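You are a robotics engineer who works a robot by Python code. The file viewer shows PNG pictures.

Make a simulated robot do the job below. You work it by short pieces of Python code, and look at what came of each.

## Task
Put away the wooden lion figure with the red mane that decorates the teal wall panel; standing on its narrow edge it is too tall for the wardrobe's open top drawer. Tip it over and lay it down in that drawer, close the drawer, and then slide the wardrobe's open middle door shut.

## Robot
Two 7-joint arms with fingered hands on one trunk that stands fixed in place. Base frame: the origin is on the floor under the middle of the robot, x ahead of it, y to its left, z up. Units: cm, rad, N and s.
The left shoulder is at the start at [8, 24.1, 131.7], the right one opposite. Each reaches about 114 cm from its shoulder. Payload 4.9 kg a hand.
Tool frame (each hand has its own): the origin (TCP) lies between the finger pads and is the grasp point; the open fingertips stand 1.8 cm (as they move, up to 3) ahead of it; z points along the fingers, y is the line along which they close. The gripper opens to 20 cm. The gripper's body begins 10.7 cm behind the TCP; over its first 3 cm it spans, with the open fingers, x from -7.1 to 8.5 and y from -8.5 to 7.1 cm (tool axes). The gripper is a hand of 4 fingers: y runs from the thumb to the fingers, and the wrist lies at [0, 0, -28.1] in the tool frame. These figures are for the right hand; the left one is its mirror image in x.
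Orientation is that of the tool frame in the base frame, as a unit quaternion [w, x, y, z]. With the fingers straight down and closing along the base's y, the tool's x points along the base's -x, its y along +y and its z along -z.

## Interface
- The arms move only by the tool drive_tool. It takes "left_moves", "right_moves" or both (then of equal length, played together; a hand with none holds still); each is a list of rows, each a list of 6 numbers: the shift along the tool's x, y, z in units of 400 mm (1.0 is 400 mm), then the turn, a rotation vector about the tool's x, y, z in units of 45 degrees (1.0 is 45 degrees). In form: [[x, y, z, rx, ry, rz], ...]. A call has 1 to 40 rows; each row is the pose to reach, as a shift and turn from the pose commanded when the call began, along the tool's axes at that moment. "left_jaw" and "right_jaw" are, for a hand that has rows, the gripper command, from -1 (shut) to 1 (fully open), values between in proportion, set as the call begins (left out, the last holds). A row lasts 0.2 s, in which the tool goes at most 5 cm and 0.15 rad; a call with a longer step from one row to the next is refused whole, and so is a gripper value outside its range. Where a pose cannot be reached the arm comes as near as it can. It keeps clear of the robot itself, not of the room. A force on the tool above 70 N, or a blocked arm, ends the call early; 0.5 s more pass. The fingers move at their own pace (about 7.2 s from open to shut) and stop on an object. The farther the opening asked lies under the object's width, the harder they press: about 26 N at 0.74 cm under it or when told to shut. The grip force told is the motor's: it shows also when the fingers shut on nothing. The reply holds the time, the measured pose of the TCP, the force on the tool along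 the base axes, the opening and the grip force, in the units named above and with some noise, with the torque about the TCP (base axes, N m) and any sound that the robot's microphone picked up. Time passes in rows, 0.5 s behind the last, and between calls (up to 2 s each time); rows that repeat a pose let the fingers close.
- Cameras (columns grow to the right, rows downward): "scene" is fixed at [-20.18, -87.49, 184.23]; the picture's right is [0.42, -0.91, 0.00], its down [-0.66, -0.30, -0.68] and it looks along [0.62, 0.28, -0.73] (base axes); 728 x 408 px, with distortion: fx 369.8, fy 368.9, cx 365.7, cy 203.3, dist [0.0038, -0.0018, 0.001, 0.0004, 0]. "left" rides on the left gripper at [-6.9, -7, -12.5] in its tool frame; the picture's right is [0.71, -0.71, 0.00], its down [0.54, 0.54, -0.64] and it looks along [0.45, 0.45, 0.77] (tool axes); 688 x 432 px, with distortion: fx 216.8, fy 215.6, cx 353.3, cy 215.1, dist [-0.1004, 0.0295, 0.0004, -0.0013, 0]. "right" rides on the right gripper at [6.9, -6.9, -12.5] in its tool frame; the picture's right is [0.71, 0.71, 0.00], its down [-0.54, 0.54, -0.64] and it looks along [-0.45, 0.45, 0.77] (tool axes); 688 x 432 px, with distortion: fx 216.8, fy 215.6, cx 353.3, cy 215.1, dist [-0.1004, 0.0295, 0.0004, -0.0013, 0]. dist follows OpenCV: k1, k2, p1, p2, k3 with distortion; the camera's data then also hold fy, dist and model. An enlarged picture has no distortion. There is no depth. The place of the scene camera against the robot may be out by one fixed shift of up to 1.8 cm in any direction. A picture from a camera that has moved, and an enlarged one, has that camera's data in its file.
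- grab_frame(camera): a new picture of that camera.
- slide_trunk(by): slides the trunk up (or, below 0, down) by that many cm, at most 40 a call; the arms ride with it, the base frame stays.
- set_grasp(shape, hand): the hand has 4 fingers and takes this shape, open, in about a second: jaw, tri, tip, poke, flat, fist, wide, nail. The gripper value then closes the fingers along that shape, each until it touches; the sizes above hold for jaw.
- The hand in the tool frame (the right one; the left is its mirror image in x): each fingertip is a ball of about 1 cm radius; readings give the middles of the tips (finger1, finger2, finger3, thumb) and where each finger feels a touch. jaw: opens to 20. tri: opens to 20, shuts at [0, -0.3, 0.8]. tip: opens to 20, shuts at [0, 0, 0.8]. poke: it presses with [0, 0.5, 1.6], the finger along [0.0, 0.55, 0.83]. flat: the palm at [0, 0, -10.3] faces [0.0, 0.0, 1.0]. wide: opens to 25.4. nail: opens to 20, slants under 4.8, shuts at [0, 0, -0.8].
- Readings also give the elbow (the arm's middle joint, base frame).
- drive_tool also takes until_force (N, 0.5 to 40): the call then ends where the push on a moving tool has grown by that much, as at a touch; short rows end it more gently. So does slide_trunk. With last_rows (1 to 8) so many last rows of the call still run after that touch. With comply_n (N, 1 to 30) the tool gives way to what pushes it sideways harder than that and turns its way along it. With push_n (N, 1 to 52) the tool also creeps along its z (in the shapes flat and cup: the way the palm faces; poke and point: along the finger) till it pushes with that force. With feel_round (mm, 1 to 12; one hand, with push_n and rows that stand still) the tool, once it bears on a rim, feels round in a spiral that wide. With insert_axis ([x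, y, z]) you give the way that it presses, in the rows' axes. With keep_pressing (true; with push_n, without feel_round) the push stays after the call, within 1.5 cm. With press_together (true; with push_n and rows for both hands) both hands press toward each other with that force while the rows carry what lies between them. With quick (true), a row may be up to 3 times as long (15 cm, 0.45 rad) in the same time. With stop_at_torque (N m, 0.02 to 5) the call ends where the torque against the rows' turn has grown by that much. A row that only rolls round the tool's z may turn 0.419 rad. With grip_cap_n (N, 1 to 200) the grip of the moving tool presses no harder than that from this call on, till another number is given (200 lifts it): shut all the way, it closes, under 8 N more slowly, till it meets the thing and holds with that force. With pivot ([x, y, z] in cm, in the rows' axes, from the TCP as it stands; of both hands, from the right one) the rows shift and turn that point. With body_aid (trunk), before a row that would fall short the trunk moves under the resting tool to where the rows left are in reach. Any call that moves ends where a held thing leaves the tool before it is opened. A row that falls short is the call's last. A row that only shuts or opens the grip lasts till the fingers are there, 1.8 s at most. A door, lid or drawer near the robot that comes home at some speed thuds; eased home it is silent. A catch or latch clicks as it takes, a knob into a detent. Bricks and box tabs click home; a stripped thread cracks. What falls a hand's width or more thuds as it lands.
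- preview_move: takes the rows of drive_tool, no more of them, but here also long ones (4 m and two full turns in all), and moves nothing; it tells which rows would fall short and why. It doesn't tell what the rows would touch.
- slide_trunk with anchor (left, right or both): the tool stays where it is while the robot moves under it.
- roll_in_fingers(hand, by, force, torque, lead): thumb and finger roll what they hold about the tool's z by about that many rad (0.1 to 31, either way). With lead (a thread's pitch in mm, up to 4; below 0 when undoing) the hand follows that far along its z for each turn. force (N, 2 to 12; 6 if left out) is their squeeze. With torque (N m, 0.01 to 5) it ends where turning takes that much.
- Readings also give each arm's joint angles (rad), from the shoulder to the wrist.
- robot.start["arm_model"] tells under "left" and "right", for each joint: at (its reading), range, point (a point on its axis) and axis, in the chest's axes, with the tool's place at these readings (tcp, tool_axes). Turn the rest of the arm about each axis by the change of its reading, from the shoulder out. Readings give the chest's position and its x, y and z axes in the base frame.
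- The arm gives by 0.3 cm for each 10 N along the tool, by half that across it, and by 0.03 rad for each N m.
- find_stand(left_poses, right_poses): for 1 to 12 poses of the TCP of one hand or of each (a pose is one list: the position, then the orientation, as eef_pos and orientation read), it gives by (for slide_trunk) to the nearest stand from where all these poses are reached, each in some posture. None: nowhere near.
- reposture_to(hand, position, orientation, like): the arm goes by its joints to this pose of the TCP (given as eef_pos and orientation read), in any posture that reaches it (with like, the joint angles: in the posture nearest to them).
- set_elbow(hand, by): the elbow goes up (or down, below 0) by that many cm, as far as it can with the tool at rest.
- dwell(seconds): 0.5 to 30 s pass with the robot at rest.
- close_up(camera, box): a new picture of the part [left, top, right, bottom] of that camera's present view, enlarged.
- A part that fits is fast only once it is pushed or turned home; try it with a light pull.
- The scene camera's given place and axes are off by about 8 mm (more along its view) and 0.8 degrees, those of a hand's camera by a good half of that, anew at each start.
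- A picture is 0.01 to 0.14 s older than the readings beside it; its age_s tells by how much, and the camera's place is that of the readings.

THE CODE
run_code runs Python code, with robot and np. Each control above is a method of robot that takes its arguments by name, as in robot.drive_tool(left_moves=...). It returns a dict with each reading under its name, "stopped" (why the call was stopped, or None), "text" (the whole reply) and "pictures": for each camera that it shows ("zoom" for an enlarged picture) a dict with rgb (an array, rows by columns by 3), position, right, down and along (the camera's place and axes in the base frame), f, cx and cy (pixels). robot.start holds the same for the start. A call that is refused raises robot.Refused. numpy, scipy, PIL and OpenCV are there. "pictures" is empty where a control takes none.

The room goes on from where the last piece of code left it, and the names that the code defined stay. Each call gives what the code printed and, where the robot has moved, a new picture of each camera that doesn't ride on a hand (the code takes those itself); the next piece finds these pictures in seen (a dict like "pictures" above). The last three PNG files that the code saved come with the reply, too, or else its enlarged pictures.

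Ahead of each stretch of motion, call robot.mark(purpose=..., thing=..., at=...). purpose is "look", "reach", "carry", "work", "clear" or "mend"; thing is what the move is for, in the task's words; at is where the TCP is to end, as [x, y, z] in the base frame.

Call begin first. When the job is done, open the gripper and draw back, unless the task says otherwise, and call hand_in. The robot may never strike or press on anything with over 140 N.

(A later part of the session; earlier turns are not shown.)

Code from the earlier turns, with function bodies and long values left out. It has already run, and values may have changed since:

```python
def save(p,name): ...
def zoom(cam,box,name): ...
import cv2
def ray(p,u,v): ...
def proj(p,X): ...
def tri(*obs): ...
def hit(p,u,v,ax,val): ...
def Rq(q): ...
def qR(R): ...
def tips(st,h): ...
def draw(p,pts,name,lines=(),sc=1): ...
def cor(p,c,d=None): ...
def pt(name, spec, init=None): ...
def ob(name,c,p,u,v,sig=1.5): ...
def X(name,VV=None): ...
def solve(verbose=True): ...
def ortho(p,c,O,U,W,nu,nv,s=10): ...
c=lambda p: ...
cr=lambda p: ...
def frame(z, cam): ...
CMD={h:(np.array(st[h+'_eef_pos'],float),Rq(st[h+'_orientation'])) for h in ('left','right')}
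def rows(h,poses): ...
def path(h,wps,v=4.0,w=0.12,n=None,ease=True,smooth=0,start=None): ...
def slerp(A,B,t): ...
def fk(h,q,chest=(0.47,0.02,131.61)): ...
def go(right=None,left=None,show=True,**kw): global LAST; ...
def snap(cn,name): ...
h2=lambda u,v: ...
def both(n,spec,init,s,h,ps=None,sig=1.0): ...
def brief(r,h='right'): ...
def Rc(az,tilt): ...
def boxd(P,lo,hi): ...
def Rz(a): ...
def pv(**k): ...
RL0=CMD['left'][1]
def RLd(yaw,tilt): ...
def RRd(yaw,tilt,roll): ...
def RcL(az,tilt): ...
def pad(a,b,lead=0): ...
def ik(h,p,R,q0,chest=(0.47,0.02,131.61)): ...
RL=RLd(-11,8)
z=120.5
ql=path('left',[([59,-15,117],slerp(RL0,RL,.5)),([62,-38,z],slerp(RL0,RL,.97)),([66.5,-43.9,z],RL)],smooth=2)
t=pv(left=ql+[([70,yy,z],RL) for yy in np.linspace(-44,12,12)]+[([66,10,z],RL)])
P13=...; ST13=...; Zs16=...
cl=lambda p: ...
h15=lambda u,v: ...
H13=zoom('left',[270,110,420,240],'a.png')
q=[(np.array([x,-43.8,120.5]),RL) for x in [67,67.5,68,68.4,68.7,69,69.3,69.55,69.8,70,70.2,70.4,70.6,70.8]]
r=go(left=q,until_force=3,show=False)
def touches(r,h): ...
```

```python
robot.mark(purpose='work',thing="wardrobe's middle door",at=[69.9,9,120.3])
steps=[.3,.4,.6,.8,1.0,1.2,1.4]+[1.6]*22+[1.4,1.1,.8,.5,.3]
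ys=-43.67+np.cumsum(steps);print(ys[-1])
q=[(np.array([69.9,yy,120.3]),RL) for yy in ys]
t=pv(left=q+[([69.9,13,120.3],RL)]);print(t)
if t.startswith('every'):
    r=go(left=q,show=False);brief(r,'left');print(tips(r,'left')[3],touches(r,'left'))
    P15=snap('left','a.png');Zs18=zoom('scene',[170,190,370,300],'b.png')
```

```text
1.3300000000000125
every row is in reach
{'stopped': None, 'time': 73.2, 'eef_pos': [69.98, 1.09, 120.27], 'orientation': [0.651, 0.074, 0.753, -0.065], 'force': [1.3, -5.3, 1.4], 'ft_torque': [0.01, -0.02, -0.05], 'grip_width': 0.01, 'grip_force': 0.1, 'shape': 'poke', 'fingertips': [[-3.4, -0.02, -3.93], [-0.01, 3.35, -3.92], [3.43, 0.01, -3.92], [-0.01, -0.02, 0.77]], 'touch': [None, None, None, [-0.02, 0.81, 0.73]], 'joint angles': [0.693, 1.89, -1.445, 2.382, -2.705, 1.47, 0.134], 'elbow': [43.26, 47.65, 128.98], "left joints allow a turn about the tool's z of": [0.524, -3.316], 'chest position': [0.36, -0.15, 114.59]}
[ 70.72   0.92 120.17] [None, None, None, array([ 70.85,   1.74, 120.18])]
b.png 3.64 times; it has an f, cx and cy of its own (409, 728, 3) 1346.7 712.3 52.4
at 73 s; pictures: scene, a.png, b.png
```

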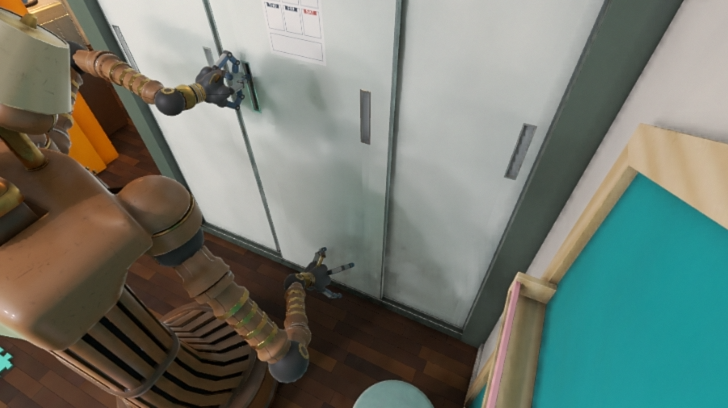

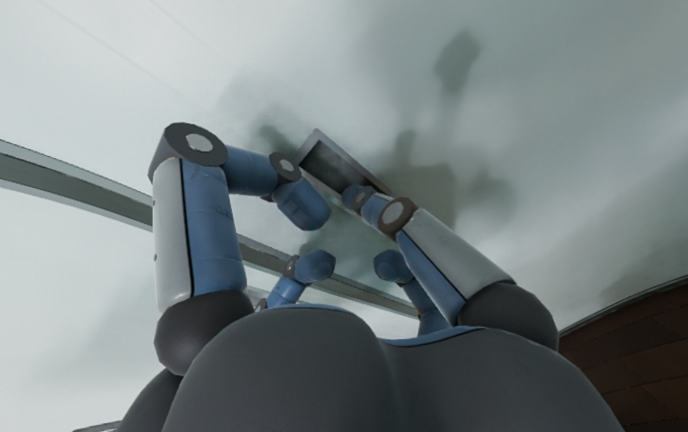

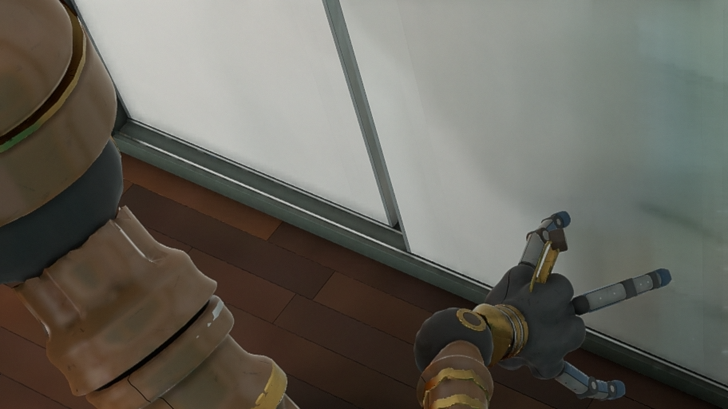

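```python
ys=list(np.arange(1.8,7.4,.5))+list(np.arange(7.6,10.2,.3))
q=[(np.array([69.9,yy,120.3]),RL) for yy in ys]
t=pv(left=q);print(t)
r=go(left=q,until_force=10,show=False);brief(r,'left');print(tips(r,'left')[3],touches(r,'left'))
P16=snap('left','a.png');Zs19=zoom('scene',[170,170,490,350],'b.png')
ortho(Zs19,'scene',[70.4,80,40],[0,-1,0],[0,0,-1],190,42,s=7).save('c.png')
```

```text
every row is in reach
{'stopped': "stopped in row 21 (left hand): the force on the tool changed by as much as was asked; the commanded pose now lies on the row's line, as far along as the tool got", 'time': 78.2, 'eef_pos': [69.82, 8.75, 120.39], 'orientation': [0.651, 0.08, 0.752, -0.068], 'force': [-1.0, -14.1, 0.5], 'ft_torque': [-0.04, 0.06, -0.15], 'grip_width': 0.01, 'grip_force': 0.1, 'shape': 'poke', 'fingertips': [[-3.4, -0.02, -3.93], [-0.01, 3.35, -3.92], [3.43, 0.01, -3.92], [-0.02, -0.41, 1.02]], 'touch': [None, None, None, [-0.03, 0.33, 1.02]], 'joint angles': [0.927, 1.852, -1.398, 2.457, -2.716, 1.318, 0.079], 'elbow': [37.19, 56.08, 127.94], "left joints allow a turn about the tool's z of": [0.524, -3.665], 'chest position': [0.38, -0.29, 114.64], 'heard': 'thud', 'stopped in row 21 (left hand)': "the force on the tool changed by as much as was asked; the commanded pose now lies on the row's line, as far along as the tool got"}
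[ 70.72   8.14 120.26] [None, None, None, array([ 70.88,   8.86, 120.27])]
b.png 2.27 times; it has an f, cx and cy of its own (409, 728, 3) 838.3 444.9 75.9
at 78 s; pictures: scene, a.png, b.png, c.png
```

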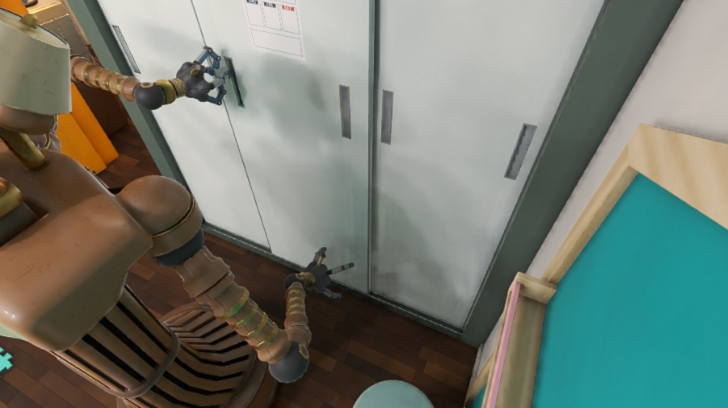

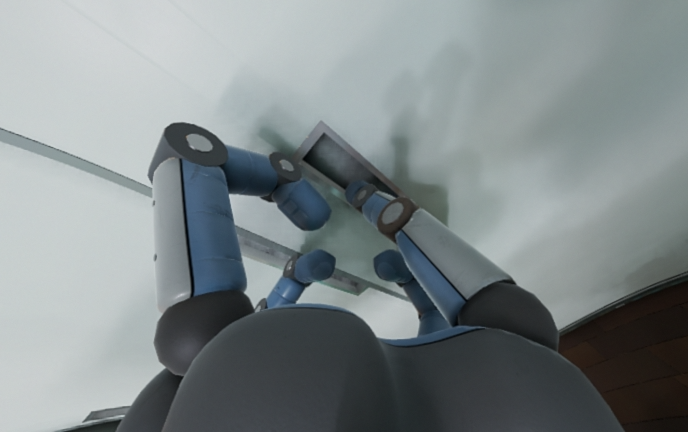

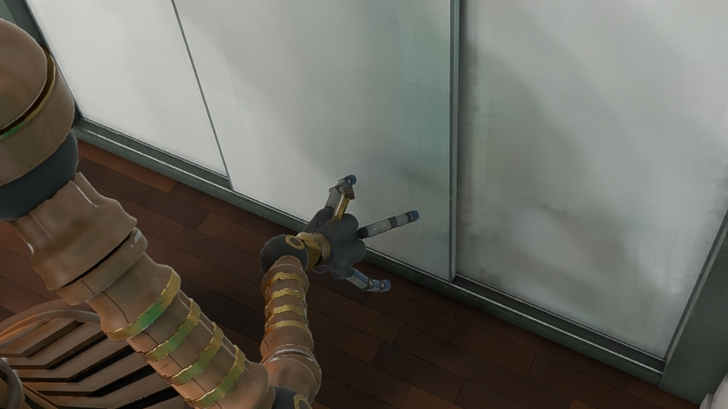

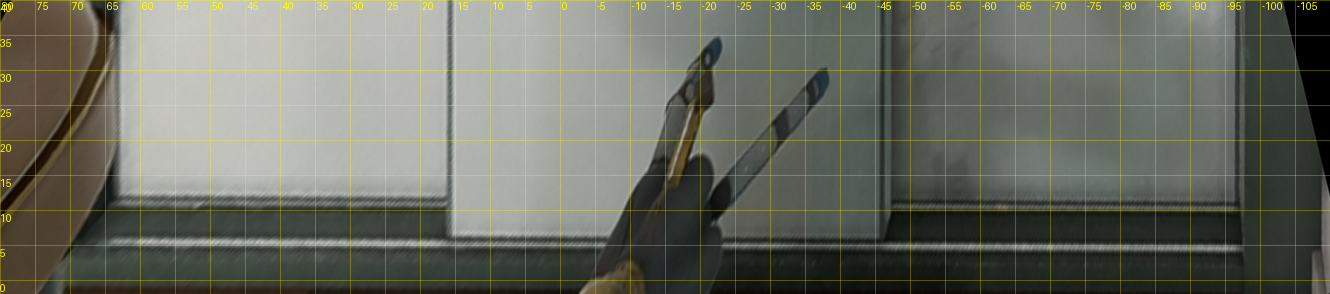

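```python
Rend=RLd(-11,55);end=[54,0,106]
q=[(np.array(p),RL) for p in [(69.8,8.3,120.35),(69.7,8.05,120.35),(69.2,8.0,120.35),(68.4,7.95,120.35),(67.4,7.8,120.3)]]
q+=path('left',[([65,6.5,119.3],RLd(-11,13)),(end,Rend)],v=2.6,w=.1,smooth=1,start=q[-1])
t=pv(left=q);print(len(q),t)
if t.startswith('every'):
    robot.mark(purpose='clear',thing="wardrobe's middle door",at=end)
    r=go(left=q,show=False);brief(r,'left')
    r=robot.set_grasp(shape='jaw',hand='left');LAST=r;print(r['text'])
    Zs20=zoom('scene',[170,170,490,350],'b.png')
    ortho(Zs20,'scene',[70.4,80,40],[0,-1,0],[0,0,-1],190,42,s=7).save('c.png')
    g=lambda p:cv2.cvtColor(np.asarray(p['rgb']).astype(np.uint8),cv2.COLOR_RGB2GRAY).astype(float)
    for p in (Zs19,Zs20): print(g(p)[60:70,444:466].mean(0).round())
```

```text
16 every row is in reach
{'stopped': None, 'time': 81.9, 'eef_pos': [54.32, 0.3, 105.87], 'orientation': [0.303, 0.081, 0.949, -0.029], 'force': [-0.1, -0.5, -0.4], 'ft_torque': [-0.01, 0.0, -0.02], 'grip_width': 0.01, 'grip_force': 0.2, 'shape': 'poke', 'fingertips': [[-3.4, -0.02, -3.93], [-0.01, 3.35, -3.92], [3.43, 0.01, -3.92], [0.0, -0.01, 0.78]], 'joint angles': [0.585, 1.894, -1.304, 2.395, -1.777, 1.573, 0.122], 'elbow': [45.51, 43.96, 130.06], "left joints allow a turn about the tool's z of": [3.142, -2.967], 'chest position': [0.29, -0.14, 114.52]}
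time: 82.8
left_eef_pos: [54.33, 0.31, 105.89]
left_orientation: [0.303, 0.081, 0.949, -0.029]
left_force: [-1.1, 0.2, -0.7]
left_ft_torque: [0.0, 0.02, 0.0]
left_grip_width: 18.82
left_grip_force: 0.1
left_shape: jaw
left_fingertips: [[-10.4, 0.08, 0.91], [-0.02, 10.36, 0.91], [10.46, 0.02, 0.94], [-0.02, -10.83, 0.86]]
left_joint angles: [0.586, 1.894, -1.302, 2.395, -1.777, 1.573, 0.12]
left_elbow: [45.19, 43.97, 129.77]
right_eef_pos: [54.96, -34.83, 40.92]
right_orientation: [-0.127, 0.817, -0.413, 0.383]
right_force: [0.6, 0.1, 0.1]
right_ft_torque: [0.01, 0.01, 0.01]
right_grip_width: 19.74
right_grip_force: 0.0
right_shape: wide
right_fingertips: [[10.79, 0.01, 0.78], [0.0, 10.8, 0.84], [-10.94, -0.03, 0.77], [0.05, -10.92, 0.84]]
right_joint angles: [-1.353, -0.759, 0.646, 1.765, 2.698, 0.735, 0.585]
right_elbow: [4.23, -52.23, 80.08]
trunk travel left (down, up): [-16.5, 67.5]
chest position: [0.29, -0.14, 114.52]
chest axes: [[1.0, 0.0, -0.003], [0.0, 1.0, 0.0009], [0.003, -0.0009, 1.0]]
b.png 2.27 times; it has an f, cx and cy of its own (409, 728, 3) 838.3 444.9 75.9
[130. 130. 129. 129. 132. 124.  78.  68.  68.  84. 104. 102. 100. 103.  74.  58.  61.  63.  66.  68.  73.  76.]
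[130. 130. 130. 129. 133. 124.  78.  67.  68.  83. 104. 101.  99. 103.  74.  58.  61.  64.  66.  68.  73.  76.]
at 83 s; pictures: scene, b.png, c.png
```

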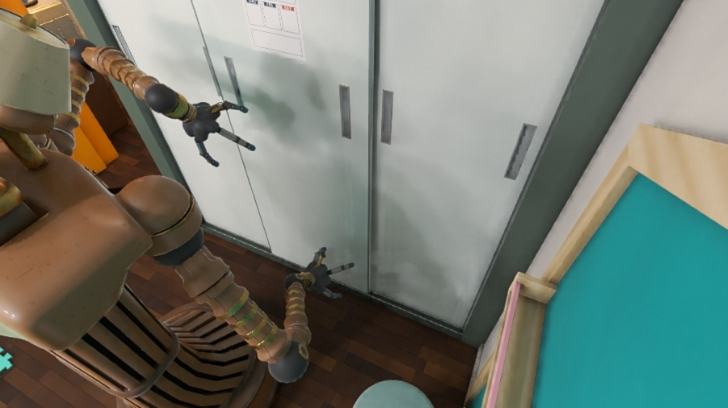

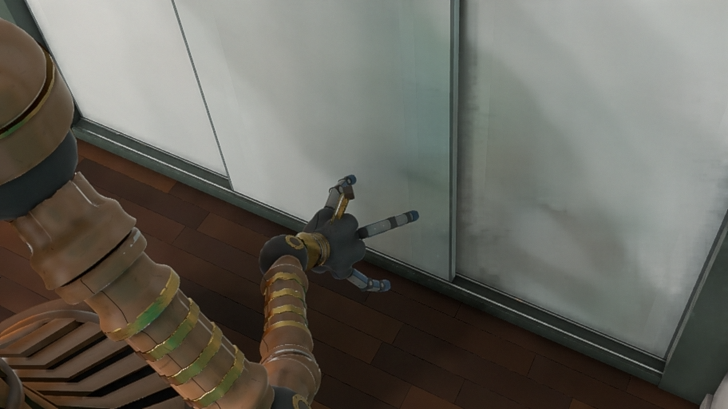

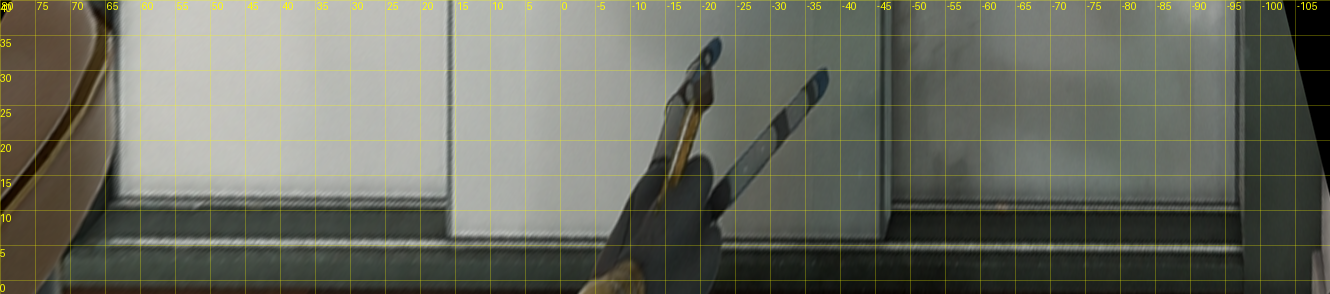

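Request:
hand_in()

```text
Handed in.
```

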